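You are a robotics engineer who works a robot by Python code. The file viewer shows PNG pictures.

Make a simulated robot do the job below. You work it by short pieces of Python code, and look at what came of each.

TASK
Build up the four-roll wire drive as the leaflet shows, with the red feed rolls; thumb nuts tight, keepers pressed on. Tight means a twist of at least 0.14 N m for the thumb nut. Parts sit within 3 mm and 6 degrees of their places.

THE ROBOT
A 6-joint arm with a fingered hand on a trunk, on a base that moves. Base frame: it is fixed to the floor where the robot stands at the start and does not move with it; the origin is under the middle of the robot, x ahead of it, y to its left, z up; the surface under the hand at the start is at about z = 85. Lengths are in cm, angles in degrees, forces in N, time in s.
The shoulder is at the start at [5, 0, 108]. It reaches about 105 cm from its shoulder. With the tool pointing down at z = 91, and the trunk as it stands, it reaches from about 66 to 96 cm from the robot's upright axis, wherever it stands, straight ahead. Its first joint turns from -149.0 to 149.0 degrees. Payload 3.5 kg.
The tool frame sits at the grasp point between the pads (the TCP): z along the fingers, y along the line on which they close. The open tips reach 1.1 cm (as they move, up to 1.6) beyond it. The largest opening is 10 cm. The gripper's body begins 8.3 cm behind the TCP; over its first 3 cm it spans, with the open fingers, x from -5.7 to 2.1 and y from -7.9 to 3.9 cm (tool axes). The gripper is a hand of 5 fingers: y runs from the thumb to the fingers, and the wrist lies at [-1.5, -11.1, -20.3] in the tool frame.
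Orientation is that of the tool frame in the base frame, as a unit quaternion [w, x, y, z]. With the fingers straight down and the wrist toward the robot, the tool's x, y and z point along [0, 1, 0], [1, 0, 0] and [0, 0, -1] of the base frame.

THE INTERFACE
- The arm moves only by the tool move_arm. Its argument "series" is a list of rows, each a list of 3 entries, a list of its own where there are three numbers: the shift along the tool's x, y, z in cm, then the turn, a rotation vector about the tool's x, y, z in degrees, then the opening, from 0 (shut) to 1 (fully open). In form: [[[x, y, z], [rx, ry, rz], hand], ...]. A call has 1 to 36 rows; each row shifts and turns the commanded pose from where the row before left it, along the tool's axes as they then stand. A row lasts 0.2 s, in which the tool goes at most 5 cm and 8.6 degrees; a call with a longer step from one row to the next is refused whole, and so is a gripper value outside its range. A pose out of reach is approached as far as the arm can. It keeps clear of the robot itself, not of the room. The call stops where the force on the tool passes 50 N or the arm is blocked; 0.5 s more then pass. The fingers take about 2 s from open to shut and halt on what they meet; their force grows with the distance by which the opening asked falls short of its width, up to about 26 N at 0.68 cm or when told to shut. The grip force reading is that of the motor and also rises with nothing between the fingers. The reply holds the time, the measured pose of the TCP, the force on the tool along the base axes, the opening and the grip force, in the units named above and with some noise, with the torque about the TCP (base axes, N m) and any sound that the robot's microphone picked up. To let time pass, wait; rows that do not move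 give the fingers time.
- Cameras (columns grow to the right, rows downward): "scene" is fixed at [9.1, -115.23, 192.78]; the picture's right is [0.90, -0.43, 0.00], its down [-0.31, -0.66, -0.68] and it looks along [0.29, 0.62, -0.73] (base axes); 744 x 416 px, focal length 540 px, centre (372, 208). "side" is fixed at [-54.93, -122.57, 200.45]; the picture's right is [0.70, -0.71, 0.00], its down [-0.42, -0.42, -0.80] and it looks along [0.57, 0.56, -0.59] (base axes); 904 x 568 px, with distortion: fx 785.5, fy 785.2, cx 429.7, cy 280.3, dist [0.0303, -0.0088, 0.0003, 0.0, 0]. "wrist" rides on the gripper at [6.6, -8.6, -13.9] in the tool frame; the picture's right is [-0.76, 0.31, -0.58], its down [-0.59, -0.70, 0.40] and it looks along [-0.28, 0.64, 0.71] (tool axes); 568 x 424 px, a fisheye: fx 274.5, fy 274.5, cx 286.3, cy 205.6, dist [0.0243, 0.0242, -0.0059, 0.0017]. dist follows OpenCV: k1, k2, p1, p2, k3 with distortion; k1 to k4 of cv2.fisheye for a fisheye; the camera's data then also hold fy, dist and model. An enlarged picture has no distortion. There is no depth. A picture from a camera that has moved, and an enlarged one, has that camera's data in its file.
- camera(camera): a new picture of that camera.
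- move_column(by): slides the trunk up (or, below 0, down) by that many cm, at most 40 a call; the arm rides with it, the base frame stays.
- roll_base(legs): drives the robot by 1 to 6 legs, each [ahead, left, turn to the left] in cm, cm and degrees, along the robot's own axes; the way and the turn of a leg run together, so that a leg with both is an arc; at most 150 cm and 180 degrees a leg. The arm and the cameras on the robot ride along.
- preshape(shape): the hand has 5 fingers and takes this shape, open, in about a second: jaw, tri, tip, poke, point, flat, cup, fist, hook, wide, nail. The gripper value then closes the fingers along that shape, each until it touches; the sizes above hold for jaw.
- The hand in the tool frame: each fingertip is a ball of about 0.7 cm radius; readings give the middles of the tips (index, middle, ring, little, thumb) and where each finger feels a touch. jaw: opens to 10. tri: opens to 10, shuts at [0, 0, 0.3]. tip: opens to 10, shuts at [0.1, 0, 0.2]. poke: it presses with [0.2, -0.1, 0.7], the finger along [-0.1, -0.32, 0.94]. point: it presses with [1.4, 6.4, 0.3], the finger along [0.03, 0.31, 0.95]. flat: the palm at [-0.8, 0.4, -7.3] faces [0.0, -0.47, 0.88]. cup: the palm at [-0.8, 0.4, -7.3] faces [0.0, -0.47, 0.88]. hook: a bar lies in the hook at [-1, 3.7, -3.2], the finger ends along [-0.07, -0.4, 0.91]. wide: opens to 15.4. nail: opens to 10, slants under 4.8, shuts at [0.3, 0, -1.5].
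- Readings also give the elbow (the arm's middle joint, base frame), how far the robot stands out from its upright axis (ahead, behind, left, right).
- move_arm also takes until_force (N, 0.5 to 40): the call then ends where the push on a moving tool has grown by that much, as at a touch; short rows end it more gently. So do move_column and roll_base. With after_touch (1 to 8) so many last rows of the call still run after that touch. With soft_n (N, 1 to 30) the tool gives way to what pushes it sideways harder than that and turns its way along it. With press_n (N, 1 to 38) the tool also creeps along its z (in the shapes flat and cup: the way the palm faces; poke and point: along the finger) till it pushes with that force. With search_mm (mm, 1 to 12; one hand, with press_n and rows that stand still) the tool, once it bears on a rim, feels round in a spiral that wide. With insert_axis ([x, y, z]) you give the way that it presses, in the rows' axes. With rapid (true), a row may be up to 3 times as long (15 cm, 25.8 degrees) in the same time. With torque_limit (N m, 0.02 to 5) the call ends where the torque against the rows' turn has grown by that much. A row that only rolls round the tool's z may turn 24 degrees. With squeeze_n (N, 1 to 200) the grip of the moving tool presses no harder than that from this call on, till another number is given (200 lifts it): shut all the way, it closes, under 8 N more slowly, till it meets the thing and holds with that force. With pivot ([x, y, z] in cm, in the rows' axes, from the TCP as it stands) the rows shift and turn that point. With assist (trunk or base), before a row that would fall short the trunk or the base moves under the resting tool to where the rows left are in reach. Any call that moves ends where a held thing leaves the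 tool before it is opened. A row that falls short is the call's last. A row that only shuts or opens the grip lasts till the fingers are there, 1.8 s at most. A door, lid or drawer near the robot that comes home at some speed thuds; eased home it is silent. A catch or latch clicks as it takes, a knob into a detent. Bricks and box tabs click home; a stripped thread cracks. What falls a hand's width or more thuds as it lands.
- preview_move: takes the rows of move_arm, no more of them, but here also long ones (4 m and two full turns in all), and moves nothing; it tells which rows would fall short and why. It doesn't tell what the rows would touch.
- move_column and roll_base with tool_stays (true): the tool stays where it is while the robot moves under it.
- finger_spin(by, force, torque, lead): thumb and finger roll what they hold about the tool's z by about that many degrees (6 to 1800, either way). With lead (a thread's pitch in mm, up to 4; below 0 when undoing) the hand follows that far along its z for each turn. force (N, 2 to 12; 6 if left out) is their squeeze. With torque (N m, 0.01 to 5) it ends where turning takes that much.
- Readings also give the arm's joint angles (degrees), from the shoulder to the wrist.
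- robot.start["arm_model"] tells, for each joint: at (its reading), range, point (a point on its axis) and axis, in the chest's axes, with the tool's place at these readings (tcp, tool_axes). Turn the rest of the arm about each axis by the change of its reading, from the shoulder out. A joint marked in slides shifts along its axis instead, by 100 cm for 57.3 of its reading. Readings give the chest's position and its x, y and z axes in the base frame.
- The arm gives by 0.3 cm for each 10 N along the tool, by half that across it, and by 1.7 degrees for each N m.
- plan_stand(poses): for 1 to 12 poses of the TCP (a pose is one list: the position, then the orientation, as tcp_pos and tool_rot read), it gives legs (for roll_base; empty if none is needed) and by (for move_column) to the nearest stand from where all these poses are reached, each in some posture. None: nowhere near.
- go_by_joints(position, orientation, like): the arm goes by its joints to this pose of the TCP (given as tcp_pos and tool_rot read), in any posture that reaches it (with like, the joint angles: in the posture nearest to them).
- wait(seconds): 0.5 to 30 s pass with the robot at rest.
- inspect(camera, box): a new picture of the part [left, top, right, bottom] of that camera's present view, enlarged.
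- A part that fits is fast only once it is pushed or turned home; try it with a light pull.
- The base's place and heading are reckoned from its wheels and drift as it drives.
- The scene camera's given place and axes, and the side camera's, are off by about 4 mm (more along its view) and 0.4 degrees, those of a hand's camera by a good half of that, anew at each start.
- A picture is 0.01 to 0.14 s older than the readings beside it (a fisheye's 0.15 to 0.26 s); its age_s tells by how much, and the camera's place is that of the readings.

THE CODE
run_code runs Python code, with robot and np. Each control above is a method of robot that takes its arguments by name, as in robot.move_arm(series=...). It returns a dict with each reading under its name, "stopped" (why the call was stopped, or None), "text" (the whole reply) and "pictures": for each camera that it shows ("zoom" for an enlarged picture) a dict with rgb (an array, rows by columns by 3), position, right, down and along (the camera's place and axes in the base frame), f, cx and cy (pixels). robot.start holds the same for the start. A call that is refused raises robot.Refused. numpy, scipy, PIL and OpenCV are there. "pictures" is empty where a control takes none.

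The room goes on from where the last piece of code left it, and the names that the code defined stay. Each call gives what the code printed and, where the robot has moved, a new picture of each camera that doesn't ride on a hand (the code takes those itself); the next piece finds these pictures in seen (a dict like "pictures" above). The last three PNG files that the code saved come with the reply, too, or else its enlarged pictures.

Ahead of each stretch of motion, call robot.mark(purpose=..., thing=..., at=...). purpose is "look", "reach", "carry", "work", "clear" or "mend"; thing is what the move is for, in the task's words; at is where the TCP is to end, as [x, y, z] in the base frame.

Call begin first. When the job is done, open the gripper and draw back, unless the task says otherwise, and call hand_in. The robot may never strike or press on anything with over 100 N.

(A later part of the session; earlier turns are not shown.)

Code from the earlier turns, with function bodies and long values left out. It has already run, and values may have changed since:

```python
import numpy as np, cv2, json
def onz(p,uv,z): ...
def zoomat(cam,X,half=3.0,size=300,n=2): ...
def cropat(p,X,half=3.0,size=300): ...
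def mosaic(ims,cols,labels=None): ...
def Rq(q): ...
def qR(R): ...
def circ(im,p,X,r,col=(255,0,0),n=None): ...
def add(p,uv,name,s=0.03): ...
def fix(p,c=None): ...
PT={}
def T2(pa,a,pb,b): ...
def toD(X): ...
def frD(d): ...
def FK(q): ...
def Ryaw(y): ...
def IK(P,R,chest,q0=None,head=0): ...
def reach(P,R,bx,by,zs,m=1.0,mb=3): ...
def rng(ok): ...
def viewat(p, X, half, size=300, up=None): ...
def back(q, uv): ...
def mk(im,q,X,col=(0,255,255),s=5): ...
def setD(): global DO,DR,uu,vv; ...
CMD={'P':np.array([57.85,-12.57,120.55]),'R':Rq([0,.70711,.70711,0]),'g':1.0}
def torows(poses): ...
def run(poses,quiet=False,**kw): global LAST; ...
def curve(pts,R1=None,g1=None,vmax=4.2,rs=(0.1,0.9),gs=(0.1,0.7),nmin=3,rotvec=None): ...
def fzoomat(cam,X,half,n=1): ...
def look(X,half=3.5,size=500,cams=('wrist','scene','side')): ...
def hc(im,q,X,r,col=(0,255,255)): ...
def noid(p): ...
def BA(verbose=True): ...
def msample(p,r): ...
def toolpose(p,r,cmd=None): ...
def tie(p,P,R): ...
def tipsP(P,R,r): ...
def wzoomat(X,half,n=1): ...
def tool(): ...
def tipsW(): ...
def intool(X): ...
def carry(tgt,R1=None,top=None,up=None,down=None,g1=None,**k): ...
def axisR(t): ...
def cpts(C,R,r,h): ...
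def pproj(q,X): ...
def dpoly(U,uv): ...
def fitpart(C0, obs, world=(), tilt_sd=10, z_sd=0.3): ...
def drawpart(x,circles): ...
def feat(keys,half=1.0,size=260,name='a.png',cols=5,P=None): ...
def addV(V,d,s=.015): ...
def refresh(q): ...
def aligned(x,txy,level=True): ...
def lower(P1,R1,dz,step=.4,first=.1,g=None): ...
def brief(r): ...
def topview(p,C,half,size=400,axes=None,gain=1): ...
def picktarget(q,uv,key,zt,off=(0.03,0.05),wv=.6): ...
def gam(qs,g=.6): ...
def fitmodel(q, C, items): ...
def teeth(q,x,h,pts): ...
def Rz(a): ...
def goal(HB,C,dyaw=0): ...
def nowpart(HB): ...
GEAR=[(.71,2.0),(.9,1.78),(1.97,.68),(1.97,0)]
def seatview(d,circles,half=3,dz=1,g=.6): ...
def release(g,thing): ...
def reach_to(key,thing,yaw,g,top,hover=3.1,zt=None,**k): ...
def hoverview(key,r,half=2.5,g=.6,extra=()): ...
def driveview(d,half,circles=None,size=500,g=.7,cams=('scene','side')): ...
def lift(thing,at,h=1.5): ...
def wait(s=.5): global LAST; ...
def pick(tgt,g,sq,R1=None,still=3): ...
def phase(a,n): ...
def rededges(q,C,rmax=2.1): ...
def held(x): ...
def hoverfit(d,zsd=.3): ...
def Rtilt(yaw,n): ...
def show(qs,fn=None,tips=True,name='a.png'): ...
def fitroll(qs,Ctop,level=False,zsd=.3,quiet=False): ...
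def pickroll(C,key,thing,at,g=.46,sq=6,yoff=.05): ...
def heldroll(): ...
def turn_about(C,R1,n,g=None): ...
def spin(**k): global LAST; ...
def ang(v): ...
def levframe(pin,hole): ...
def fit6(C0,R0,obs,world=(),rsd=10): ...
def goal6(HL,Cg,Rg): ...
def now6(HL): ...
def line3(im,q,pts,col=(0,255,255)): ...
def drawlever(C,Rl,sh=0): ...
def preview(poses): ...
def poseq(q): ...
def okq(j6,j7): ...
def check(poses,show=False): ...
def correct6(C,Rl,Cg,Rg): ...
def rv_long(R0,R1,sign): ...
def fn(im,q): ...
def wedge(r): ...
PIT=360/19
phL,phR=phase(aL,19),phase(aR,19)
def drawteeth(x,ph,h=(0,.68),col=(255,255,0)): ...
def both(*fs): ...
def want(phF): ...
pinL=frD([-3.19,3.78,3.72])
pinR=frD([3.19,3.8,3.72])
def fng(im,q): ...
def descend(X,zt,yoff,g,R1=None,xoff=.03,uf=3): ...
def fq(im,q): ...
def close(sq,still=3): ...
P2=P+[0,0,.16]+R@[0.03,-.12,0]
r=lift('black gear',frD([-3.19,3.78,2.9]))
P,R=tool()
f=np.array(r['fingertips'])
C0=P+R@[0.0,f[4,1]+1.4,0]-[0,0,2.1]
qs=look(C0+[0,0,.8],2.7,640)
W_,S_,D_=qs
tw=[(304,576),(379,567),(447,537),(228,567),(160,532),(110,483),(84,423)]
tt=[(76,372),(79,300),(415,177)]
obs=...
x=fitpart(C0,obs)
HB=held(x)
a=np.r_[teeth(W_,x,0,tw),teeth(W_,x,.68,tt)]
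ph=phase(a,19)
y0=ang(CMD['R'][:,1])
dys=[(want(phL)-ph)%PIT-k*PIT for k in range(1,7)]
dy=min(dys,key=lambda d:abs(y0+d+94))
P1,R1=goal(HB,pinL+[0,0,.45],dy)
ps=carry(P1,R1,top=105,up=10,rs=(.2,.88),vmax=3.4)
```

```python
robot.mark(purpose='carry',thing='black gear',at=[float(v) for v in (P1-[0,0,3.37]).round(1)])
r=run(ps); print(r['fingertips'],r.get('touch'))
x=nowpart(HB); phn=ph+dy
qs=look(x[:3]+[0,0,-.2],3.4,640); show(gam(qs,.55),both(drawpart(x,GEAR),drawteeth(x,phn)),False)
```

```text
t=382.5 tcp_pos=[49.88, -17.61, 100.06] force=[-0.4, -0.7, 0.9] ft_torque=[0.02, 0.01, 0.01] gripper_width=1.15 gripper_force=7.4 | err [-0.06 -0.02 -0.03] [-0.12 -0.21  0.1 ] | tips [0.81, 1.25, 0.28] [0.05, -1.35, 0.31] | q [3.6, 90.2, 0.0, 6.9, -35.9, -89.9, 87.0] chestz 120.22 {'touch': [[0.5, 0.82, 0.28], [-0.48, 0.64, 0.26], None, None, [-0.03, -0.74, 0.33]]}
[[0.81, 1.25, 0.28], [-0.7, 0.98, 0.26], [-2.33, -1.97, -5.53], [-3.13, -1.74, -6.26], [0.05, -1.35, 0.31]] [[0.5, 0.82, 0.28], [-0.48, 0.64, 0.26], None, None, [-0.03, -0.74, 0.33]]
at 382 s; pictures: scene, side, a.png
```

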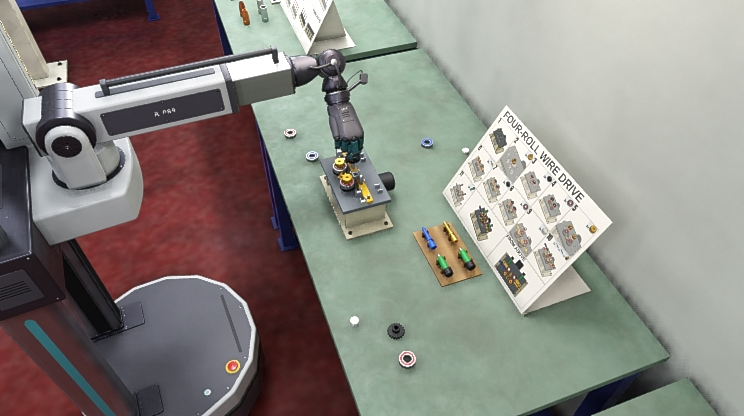

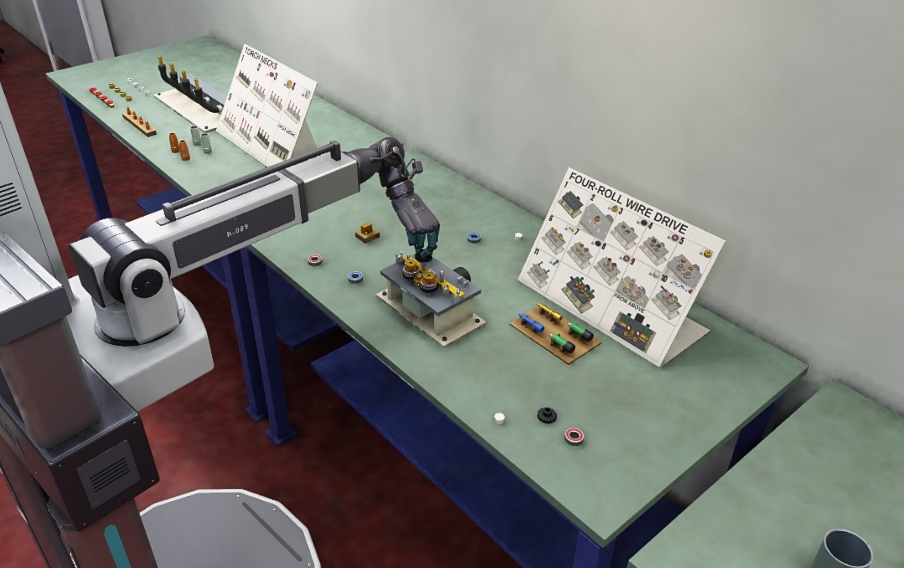

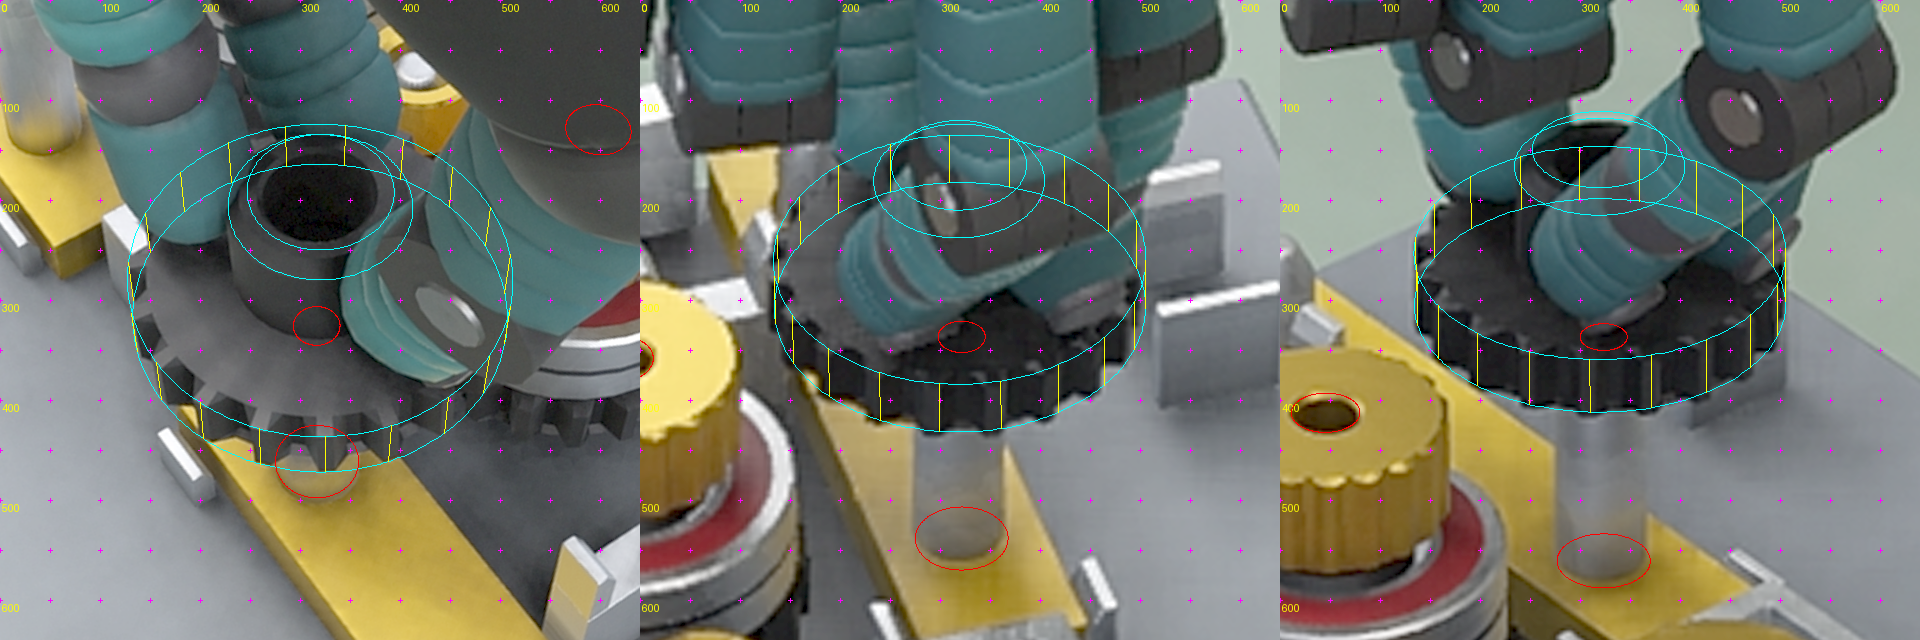

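```python
print(toD(x[:3]),x[3:5])
P1,R1=aligned(x,frD([-3.19,3.79,0])); print(P1-CMD['P'])
dz=toD(x[:3])[2]-.84
r=run(lower(P1,R1,dz,step=.36),until_force=3); print(r['fingertips'],r.get('touch'))
x=nowpart(HB); print(toD(x[:3]))
qs=look(frD([-3.19,3.3,1.6]),3.6,640); show(gam(qs,.55),both(drawpart(np.r_[frD([-3.19,3.78,.8]),np.zeros(5)],GEAR)),False)
```

```text
[-3.25  3.78  4.11] [ 0.26 -0.45]
[ 0.02 -0.05  0.  ]
t=385.5 tcp_pos=[49.93, -17.51, 96.87] force=[0.1, 0.0, 0.9] ft_torque=[-0.02, 0.0, 0.0] gripper_width=1.14 gripper_force=7.2 | err [-0.03  0.13  0.05] [-0.32 -0.53  0.  ] | tips [0.81, 1.25, 0.28] [0.05, -1.35, 0.31] | q [3.5, 87.1, 0.0, 7.0, -36.5, -87.6, 88.8] chestz 120.21 {'stopped': "stopped in row 11: the force on the tool changed by as much as was asked; the commanded pose now lies on the row's line, as far along as the tool got", 'touch': [[0.48, 0.82, 0.33], [-0.51, 0.55, 0.37], None, None, [-0.03, -0.74, 0.32]]}
[[0.81, 1.25, 0.28], [-0.7, 0.98, 0.26], [-2.33, -1.97, -5.53], [-3.13, -1.74, -6.26], [0.05, -1.35, 0.31]] [[0.48, 0.82, 0.33], [-0.51, 0.55, 0.37], None, None, [-0.03, -0.74, 0.32]]
[-3.22  3.79  0.95]
at 386 s; pictures: scene, side, a.png
```

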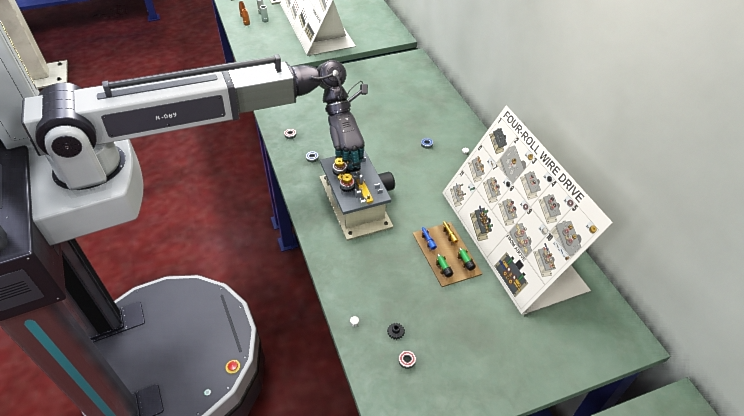

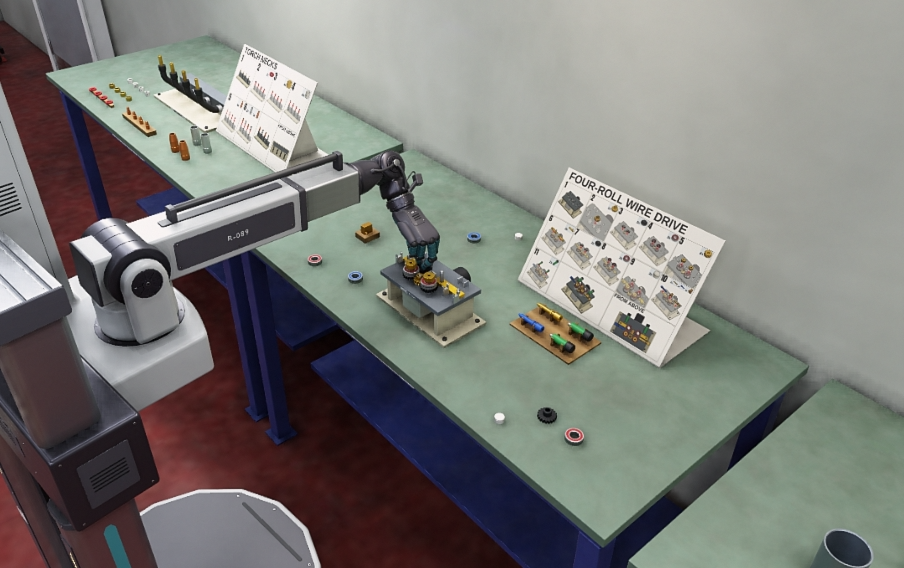

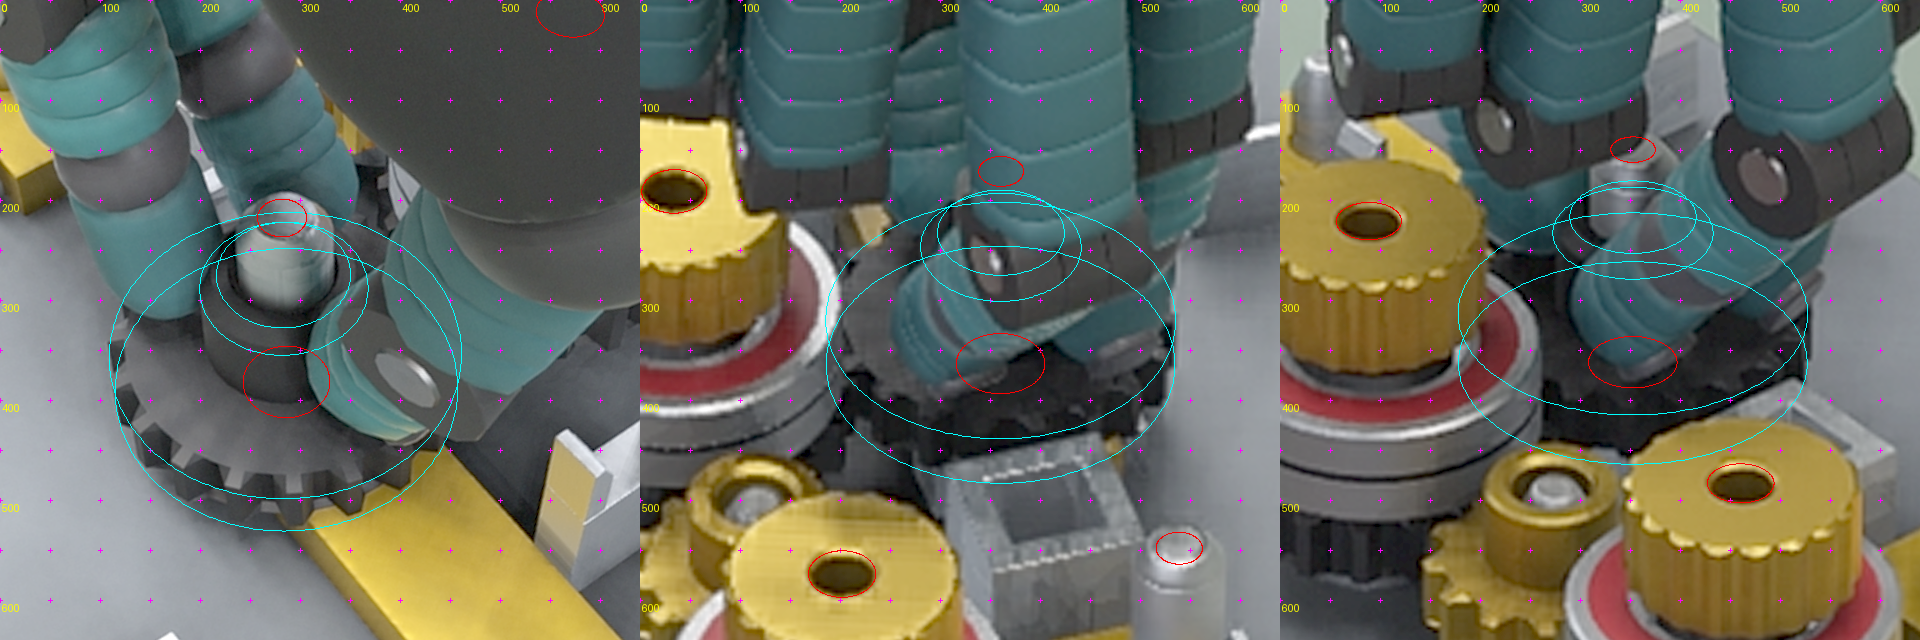

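```python
r=release(.27,'black gear'); print(r['fingertips'],r.get('touch'))
qs=look(frD([-3.19,3.3,1.6]),3.6,640); show(gam(qs,.55),both(drawpart(np.r_[frD([-3.19,3.78,.88]),np.zeros(5)],GEAR)),False)
```

```text
t=387.2 tcp_pos=[49.94, -17.51, 96.86] force=[0.4, -0.6, -0.8] ft_torque=[0.01, 0.01, 0.0] gripper_width=2.81 gripper_force=0.2 | err [ 0.01  0.   -0.01] [-0.32 -0.53  0.  ] | tips [0.91, 2.04, 0.39] [-0.01, -2.22, 0.23] | q [3.5, 87.1, 0.0, 7.0, -36.5, -87.6, 88.8] chestz 120.22 {'mean force': [0.0, -0.19, 0.24]}
[[0.91, 2.04, 0.39], [-0.85, 2.09, 0.37], [-2.31, -1.71, -4.07], [-3.28, -1.65, -5.04], [-0.01, -2.22, 0.23]] None
at 387 s; pictures: scene, side, a.png
```

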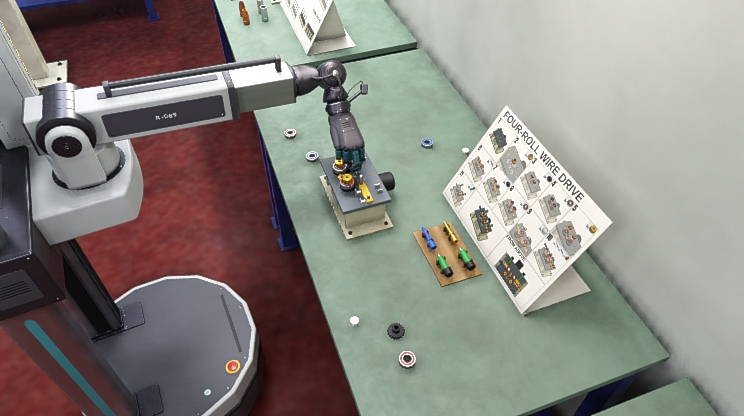

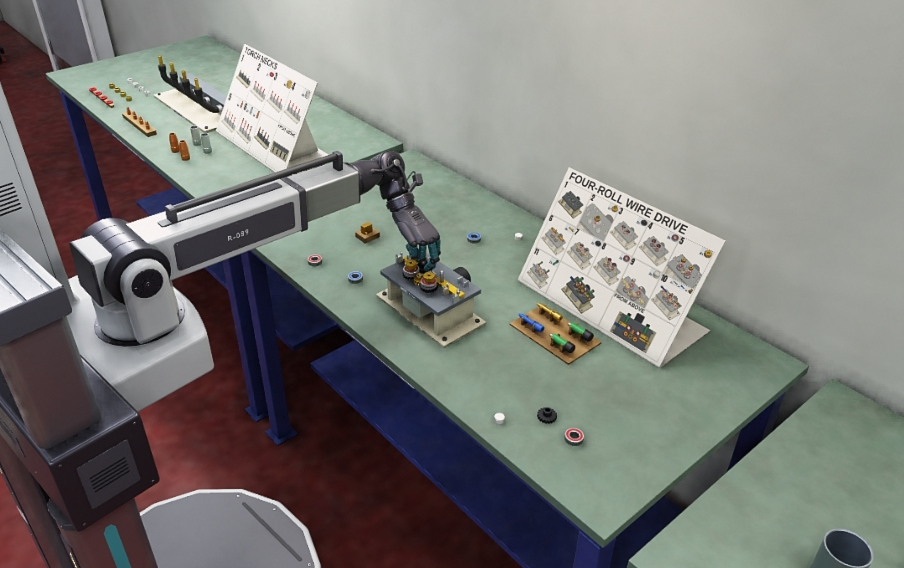

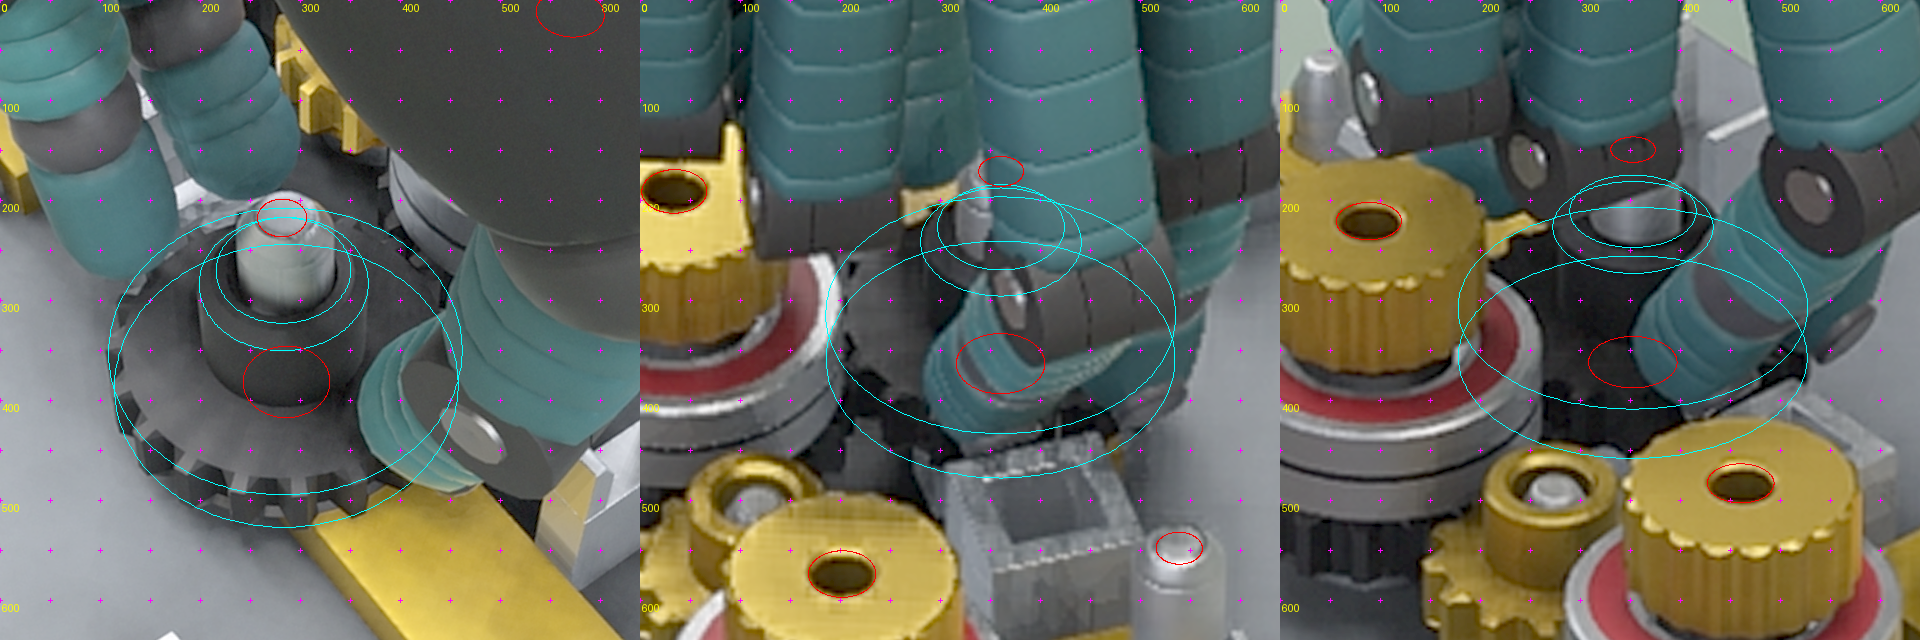

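```python
tgt=np.r_[PT['gearD'][:2],PT['gearD'][2]+3.1]
ps=carry(tgt,Ryaw(-65),top=106,g1=.27,rs=(.25,.85),down=11)
print(np.array([np.r_[p,toD(p),ang(R[:,1]),g] for p,R,g in ps]).round(1)); assert check(ps)
assert all(np.linalg.norm((p-CMD['P'])[:2])<.45 for p,R,g in ps if p[2]<99.8 and p[1]>-38)
robot.mark(purpose='reach',thing='black gear',at=[float(v) for v in np.r_[tgt[:2],87.0].round(1)])
r=run(ps)
ex=driveview([-1,2.5,2],5,[((3.19,3.8,3.72),.25),((-3.19,3.78,3.72),.25),((-3.19,3.78,2.88),.71),((-3.19,3.78,1.56),1.97)],500,g=.55)
q=hoverview('gearD',.71,extra=ex)
```

```text
[[ 49.9 -17.5  97.3  -3.2   3.7   3.4 -91.3   0.3]
 [ 49.9 -17.5  98.6  -3.2   3.7   4.6 -91.3   0.3]
 [ 49.9 -17.8 100.7  -3.    3.6   6.7 -91.3   0.3]
 [ 49.5 -19.5 102.9  -1.2   3.4   9.  -91.3   0.3]
 [ 48.8 -23.  103.9   2.4   3.   10.  -91.2   0.3]
 [ 48.  -26.9 104.1   6.3   2.6  10.2 -90.    0.3]
 [ 47.1 -30.9 104.   10.3   2.1  10.  -87.5   0.3]
 [ 46.3 -34.8 103.7  14.3   1.7   9.8 -84.8   0.3]
 [ 45.5 -38.7 103.3  18.3   1.2   9.4 -82.1   0.3]
 [ 44.7 -42.6 102.8  22.2   0.8   8.9 -79.4   0.3]
 [ 43.9 -46.5 102.2  26.2   0.3   8.3 -76.6   0.3]
 [ 43.1 -50.3 101.5  30.1  -0.1   7.6 -73.9   0.3]
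 [ 42.3 -54.1 100.5  33.9  -0.6   6.6 -71.2   0.3]
 [ 41.5 -57.8  99.1  37.7  -1.    5.2 -68.5   0.3]
 [ 40.9 -60.6  96.7  40.5  -1.3   2.7 -66.    0.3]
 [ 40.7 -61.4  93.9  41.3  -1.4  -0.  -65.    0.3]
 [ 40.7 -61.5  91.8  41.5  -1.4  -2.2 -65.    0.3]
 [ 40.7 -61.5  90.5  41.5  -1.4  -3.4 -65.    0.3]
 [ 40.7 -61.5  90.1  41.5  -1.4  -3.8 -65.    0.3]]
t=392.1 tcp_pos=[40.7, -61.7, 90.4] force=[0.1, 0.6, 0.0] ft_torque=[0.01, 0.0, 0.01] gripper_width=2.81 gripper_force=0.1 | err [-0.   -0.16  0.32] [-0.15 -0.39 -0.29] | tips [0.91, 2.04, 0.39] [-0.01, -2.22, 0.23] | q [47.3, 81.8, 0.0, 11.1, -14.6, -46.7, 24.6] chestz 120.28 {}
at 392 s; pictures: scene, side, a.png
```

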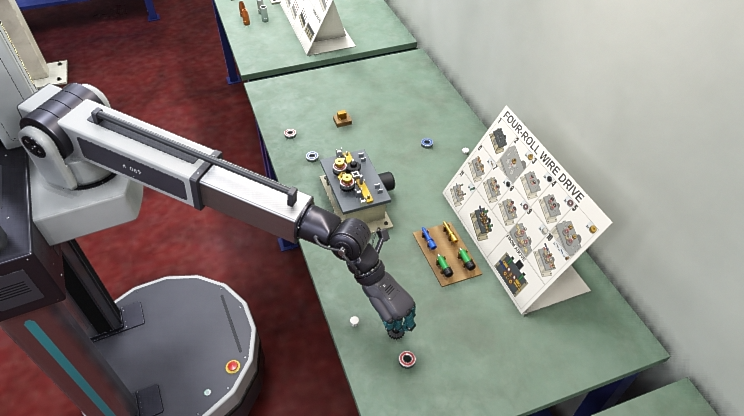

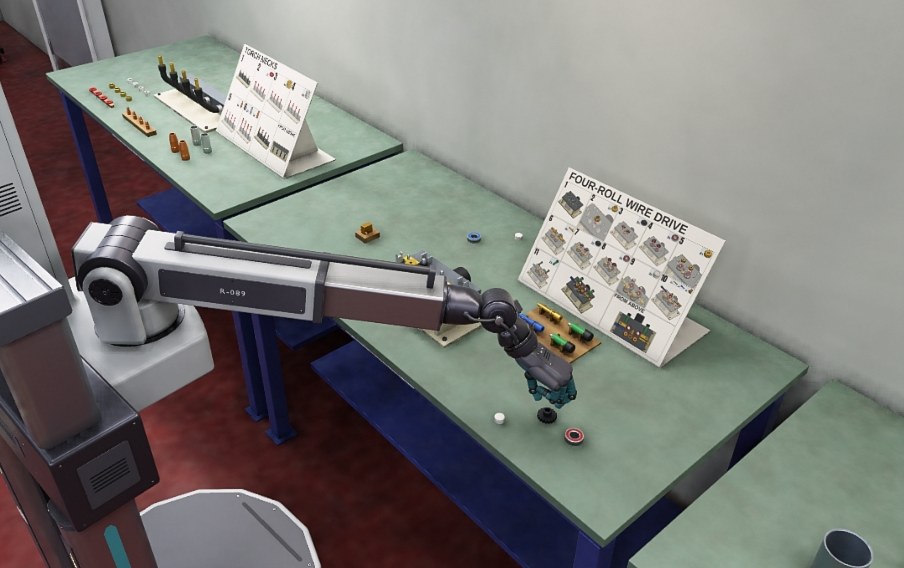

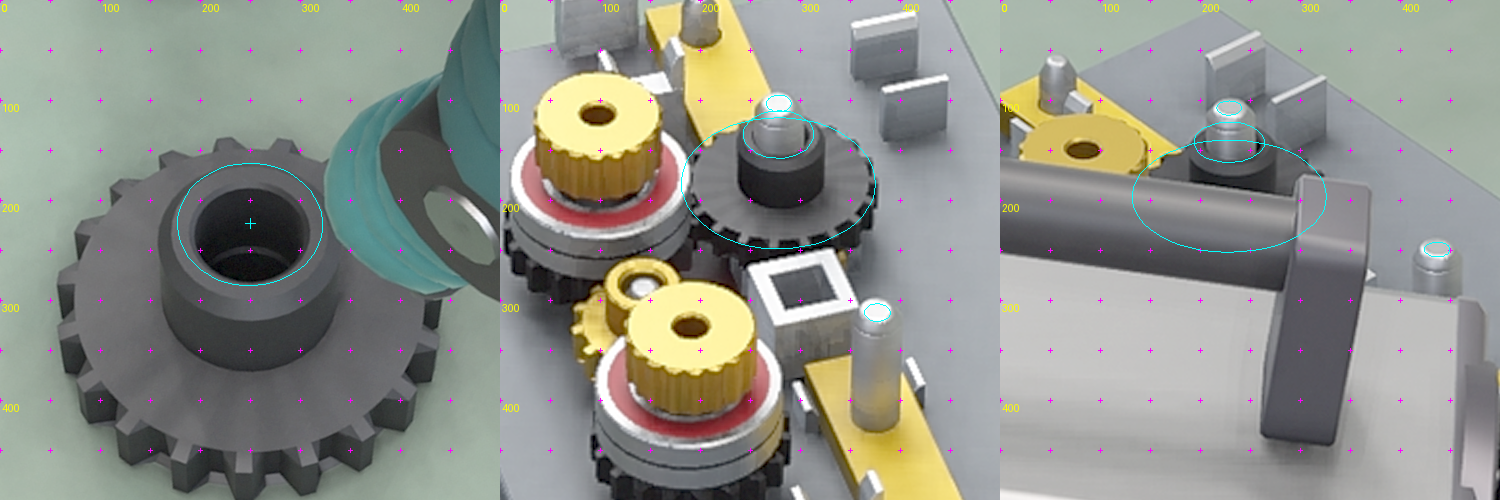

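```python
X=onz(q,(250,231),86.98); print(X-PT['gearD'],tool()[0]-CMD['P'])
X=.7*X+.3*PT['gearD']
r=descend(X,87.06,.05,.27,xoff=0); 
P,R=tool(); print(P,intool(X))
ez=87.06-P[2]; e=intool(X)
if abs(ez)>.07 or abs(e[0])>.2 or abs(e[1])>.25:
    P2=CMD['P']+[0,0,ez]+R@[e[0],e[1]-.05,0]; r=run([(P2,CMD['R'],.27)]+[(P2,CMD['R'],0)]*5,squeeze_n=7); print(r['fingertips'],r.get('touch'))
else: r=close(7,4)
P,R=tool(); f=np.array(r['fingertips']); C0=np.r_[(P+R@[0.03,f[4,1]+1.45,0])[:2],84.98]; print(P)
qs=look(C0+[0,0,.8],2.7,640); show(gam(qs,.55),drawpart(np.r_[C0,np.zeros(5)],GEAR),False)
```

```text
[0.02 0.09 0.  ] [-0.1  -0.14  0.3 ]
t=393.9 tcp_pos=[40.65, -61.45, 86.9] force=[0.6, 0.0, 0.2] ft_torque=[-0.01, 0.0, -0.01] gripper_width=2.81 gripper_force=0.0 | err [-0.09 -0.08  0.14] [-0.15 -0.39 -0.29] | tips [0.91, 2.04, 0.39] [-0.01, -2.22, 0.23] | q [47.1, 78.9, 0.0, 11.4, -15.4, -44.0, 25.8] chestz 120.27 {}
[ 40.62 -61.53  86.93] [ 0.11 -0.01 -0.05]
t=396.2 tcp_pos=[40.76, -61.44, 87.08] force=[0.0, 0.2, -0.1] ft_torque=[-0.02, 0.01, -0.02] gripper_width=1.26 gripper_force=3.9 | err [-0.05 -0.17  0.19] [-0.15 -0.39 -0.29] | tips [0.91, 0.85, 0.35] [-0.03, -1.74, 0.29] | q [47.0, 78.9, 0.0, 11.4, -15.5, -44.0, 25.9] chestz 120.28 {'mean force': [0.17, -0.03, 0.21], 'touch': [[0.54, 0.42, 0.28], None, None, None, [0.07, -0.99, 0.22]]}
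[[0.91, 0.85, 0.35], [-0.78, 1.36, 0.35], [-2.31, -1.71, -4.07], [-3.3, -1.66, -4.86], [-0.03, -1.74, 0.29]] [[0.54, 0.42, 0.28], None, None, None, [0.07, -0.99, 0.22]]
[ 40.76 -61.45  87.07]
at 396 s; pictures: scene, side, a.png
```

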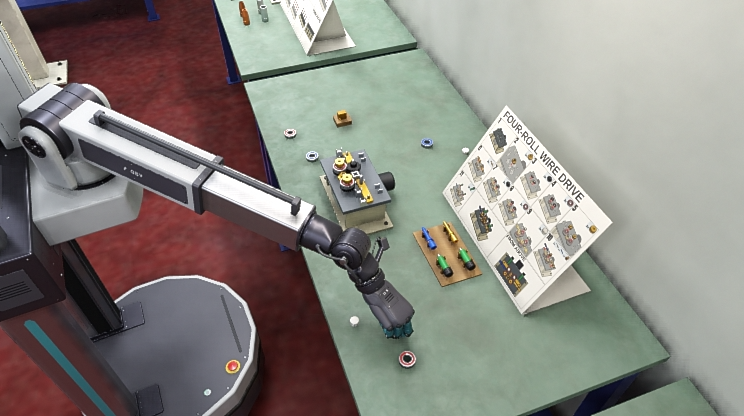

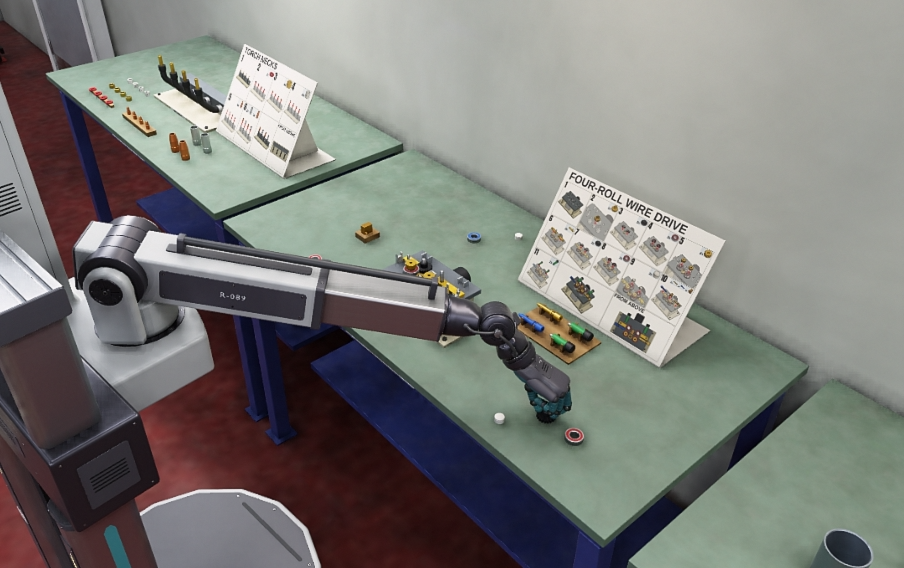

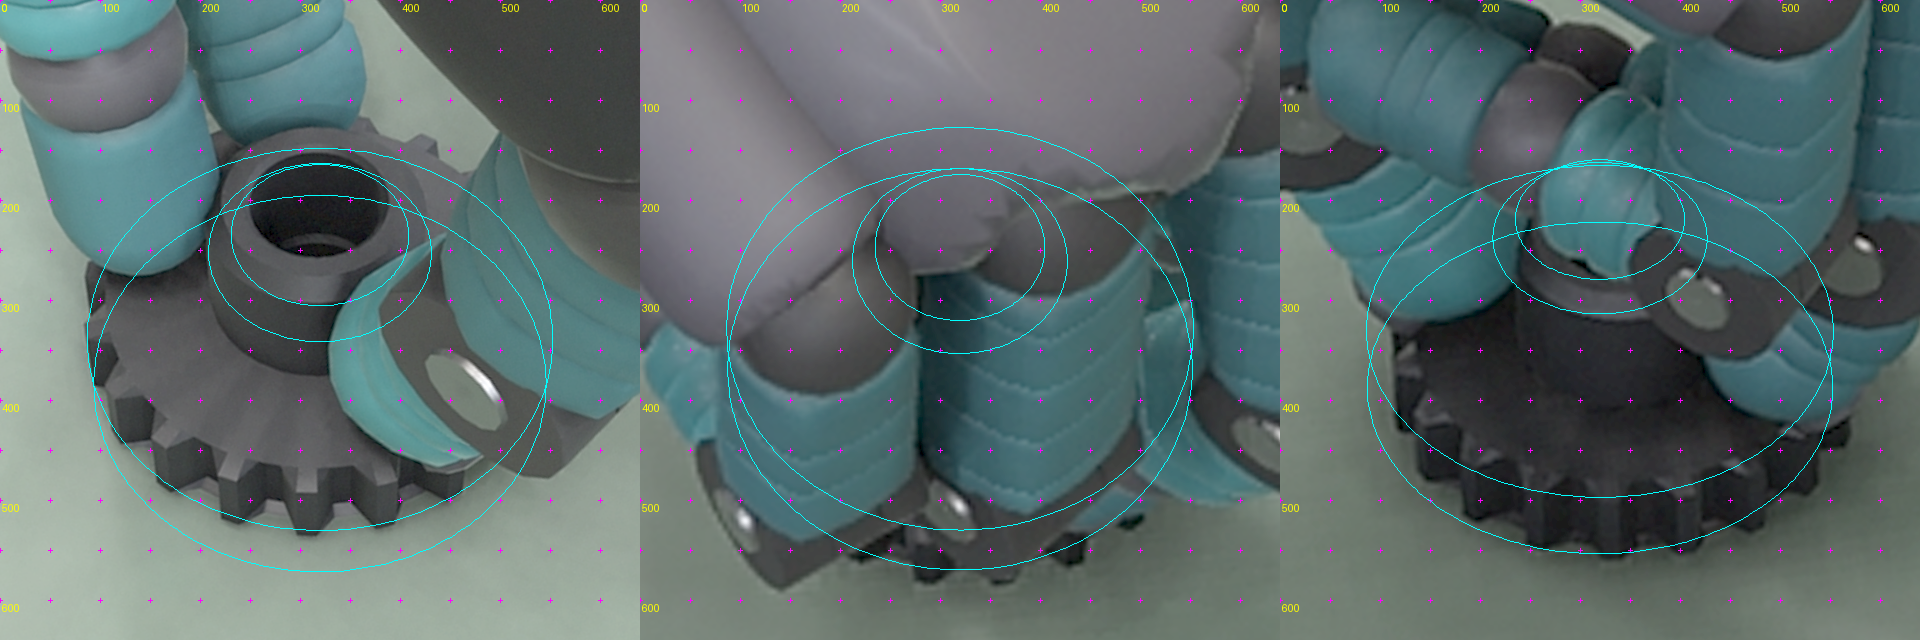

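```python
r=close(7,5)
qs=look(C0+[0,0,.8],2.7,640); show(gam(qs,.55),drawpart(np.r_[C0,np.zeros(5)],GEAR),False)
```

```text
t=397.9 tcp_pos=[40.76, -61.44, 87.08] force=[0.3, 0.0, 0.0] ft_torque=[0.0, 0.01, 0.01] gripper_width=1.28 gripper_force=6.8 | err [-0.05 -0.17  0.19] [-0.15 -0.39 -0.29] | tips [0.76, 1.13, 0.27] [0.06, -1.45, 0.31] | q [47.0, 78.9, 0.0, 11.4, -15.5, -44.0, 25.9] chestz 120.28 {'mean force': [0.04, -0.08, -0.06], 'touch': [[0.54, 0.73, 0.32], [-0.66, 0.78, 0.42], None, None, [0.11, -0.83, 0.31]]}
[[0.76, 1.13, 0.27], [-0.89, 1.29, 0.39], [-2.29, -1.8, -5.48], [-3.22, -1.67, -6.25], [0.06, -1.45, 0.31]] [[0.54, 0.73, 0.32], [-0.66, 0.78, 0.42], None, None, [0.11, -0.83, 0.31]]
at 398 s; pictures: scene, side, a.png
```

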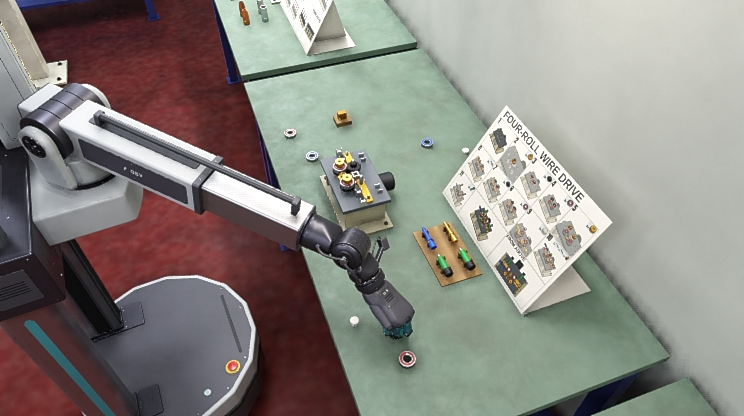

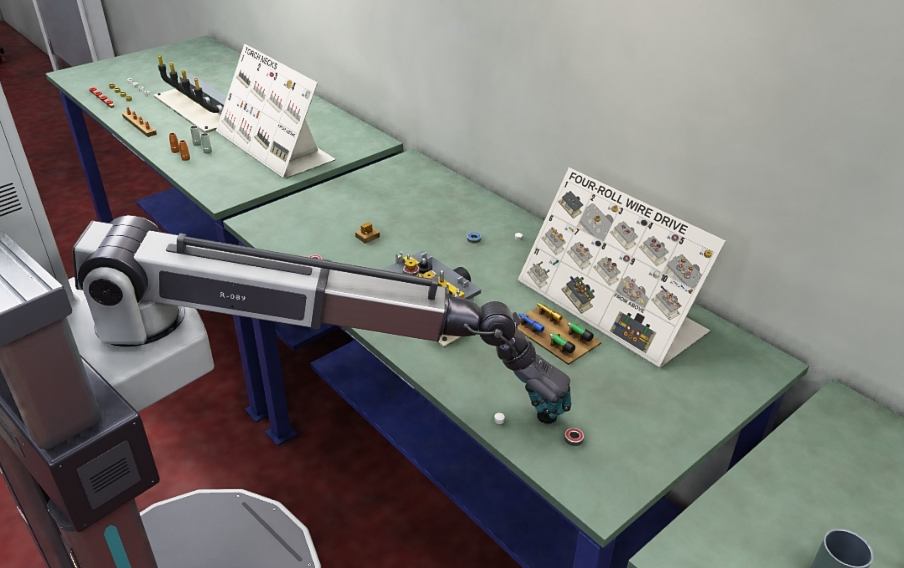

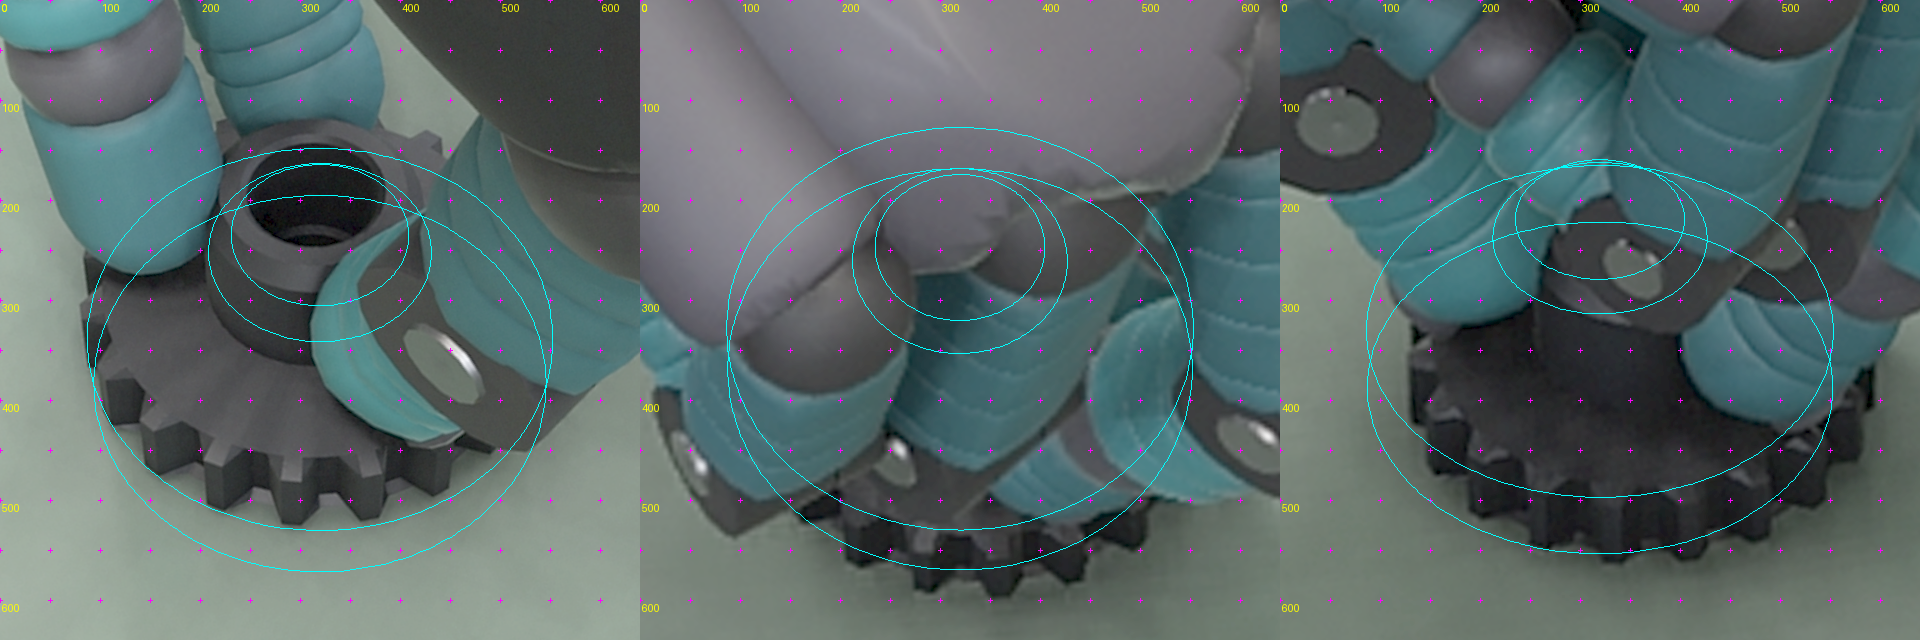

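```python
r=lift('black gear',frD([3.19,3.8,2.9])); print(r['fingertips'],r.get('touch'))
P,R=tool(); f=np.array(r['fingertips']); C0=P+R@[0.0,f[4,1]+1.45,0]-[0,0,2.05]
qs=look(C0+[0,0,.8],2.7,640); show(gam(qs,.55),None,False)
```

```text
t=399.0 tcp_pos=[40.82, -61.31, 88.44] force=[0.0, 0.4, -0.8] ft_torque=[0.03, 0.03, -0.04] gripper_width=1.0 gripper_force=6.8 | err [ 0.01 -0.04  0.05] [-0.15 -0.39 -0.29] | tips [0.87, 1.0, 0.26] [-0.12, -1.43, 0.36] | q [47.0, 80.2, 0.0, 11.3, -15.2, -45.3, 25.5] chestz 120.28 {'touch': [[0.5, 0.65, 0.34], [-0.6, 0.86, 0.41], None, None, [0.01, -0.74, 0.33]]}
[[0.87, 1.0, 0.26], [-0.89, 1.29, 0.39], [-2.29, -1.8, -5.48], [-3.22, -1.67, -6.25], [-0.12, -1.43, 0.36]] [[0.5, 0.65, 0.34], [-0.6, 0.86, 0.41], None, None, [0.01, -0.74, 0.33]]
at 399 s; pictures: scene, side, a.png
```

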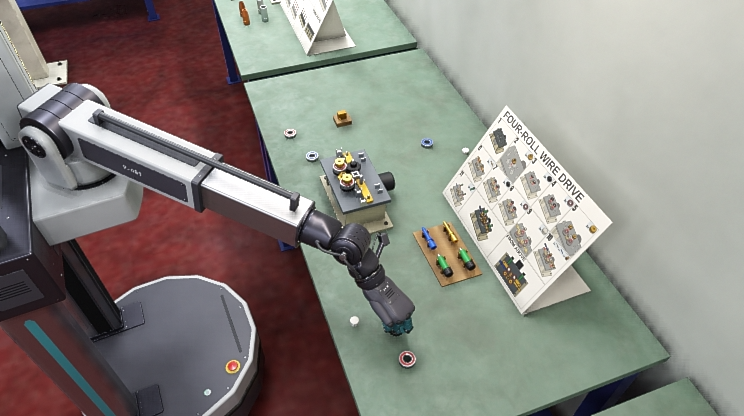

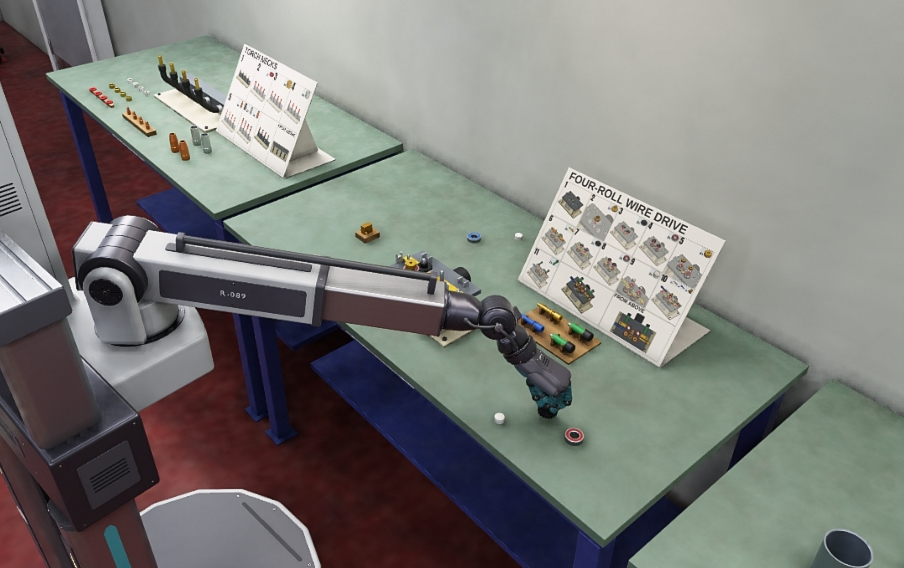

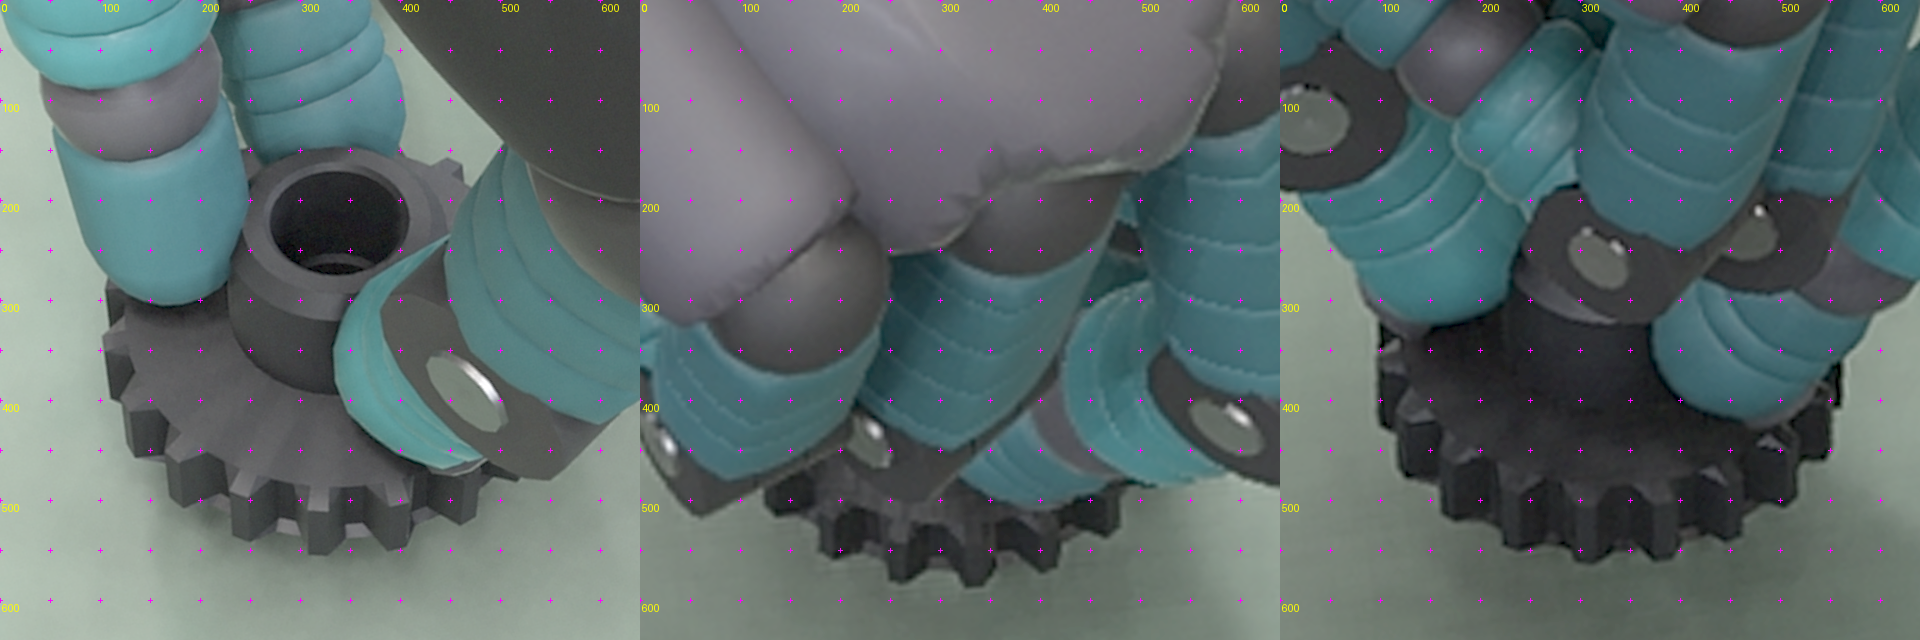

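```python
W_,S_,D_=qs
tw=[(322,554),(397,549),(465,521),(245,539),(180,503),(135,455)]; tt=[(104,341),(108,290),(455,160)]
obs=[(W_,.57,2,[(270,225),(409,220),(338,163),(338,280)]),(W_,.9,.73,[(320,393),(250,358)]),
(W_,1.97,.68,tt),(W_,1.97,0,tw),
(D_,1.97,0,[(310,562),(385,558),(450,540),(505,503),(542,455),(235,548),(170,518),(125,475),(102,425)]),
(S_,1.97,0,[(337,585),(262,581),(405,570),(468,535),(190,556),(135,513)])]
x=fitpart(C0,obs); HB=held(x); print(HB[0])
a=np.r_[teeth(W_,x,0,tw),teeth(W_,x,.68,tt)]; print(a%PIT); ph=phase(a,19); print(ph)
show(gam(qs,.55),both(drawpart(x,GEAR),drawteeth(x,ph)),False,name='b.png')
y0=ang(CMD['R'][:,1]); dys=[(want(phR)-ph)%PIT-k*PIT for k in range(1,7)]; print([round(y0+d,1) for d in dys])
dy=min(dys,key=lambda d:abs(y0+d+97))
P1,R1=goal(HB,pinR+[0,0,.45],dy); print(P1,ang(R1[:,1]),R1[:,2])
ps=carry(P1,R1,top=105.5,up=11,rs=(.2,.88),vmax=3.6); assert check(ps)
print(np.array([np.r_[p,toD(p),ang(R[:,1])] for p,R,g in ps]).round(1))
```

```text
bottom [ 40.69 -61.57  86.5 ] D [41.5  -1.43 -7.42] tilt [-1.84 -0.67] wrist shift [ 0.02 -0.07  0.07] sd [0.03 0.03 0.04 1.03 0.75] rms 0.58
[-0.2   0.07  2.01]
[18.93 18.18 17.72 18.8  18.94  1.19 17.17  1.89 17.54]
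-0.2666258300668993
[np.float64(-83.4), np.float64(-102.3), np.float64(-121.3), np.float64(-140.2), np.float64(-159.2), np.float64(-178.1)]
[ 49.67 -23.96 100.1 ] -102.31462288327998 [ 0.01  0.03 -1.  ]
[[  40.8  -61.3   88.8   41.2   -1.3   -5.2  -65. ]
 [  40.8  -61.3   89.8   41.2   -1.3   -4.1  -65. ]
 [  40.8  -61.2   91.6   41.1   -1.3   -2.3  -65. ]
 [  40.9  -60.8   94.1   40.7   -1.3    0.2  -65. ]
 [  41.3  -59.1   96.8   39.    -1.     2.8  -66.3]
 [  42.   -56.3   98.5   36.1   -0.6    4.6  -69.2]
 [  42.7  -53.1   99.7   32.9   -0.2    5.8  -72.6]
 [  43.5  -49.9  100.6   29.6    0.3    6.7  -76. ]
 [  44.3  -46.7  101.4   26.3    0.7    7.5  -79.4]
 [  45.1  -43.4  102.    23.     1.2    8.1  -82.8]
 [  45.8  -40.1  102.6   19.7    1.7    8.7  -86.2]
 [  46.6  -36.8  103.1   16.3    2.2    9.2  -89.6]
 [  47.4  -33.5  103.5   13.     2.6    9.6  -93. ]
 [  48.2  -30.2  103.8    9.6    3.1    9.9  -96.4]
 [  48.9  -27.1  103.8    6.4    3.5    9.9  -99.7]
 [  49.5  -24.8  103.1    4.     3.9    9.2 -101.9]
 [  49.7  -24.   101.5    3.3    4.     7.6 -102.3]
 [  49.7  -24.   100.5    3.2    4.     6.5 -102.3]
 [  49.7  -24.   100.1    3.2    4.     6.2 -102.3]]
at 399 s; pictures: scene, side, b.png
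```

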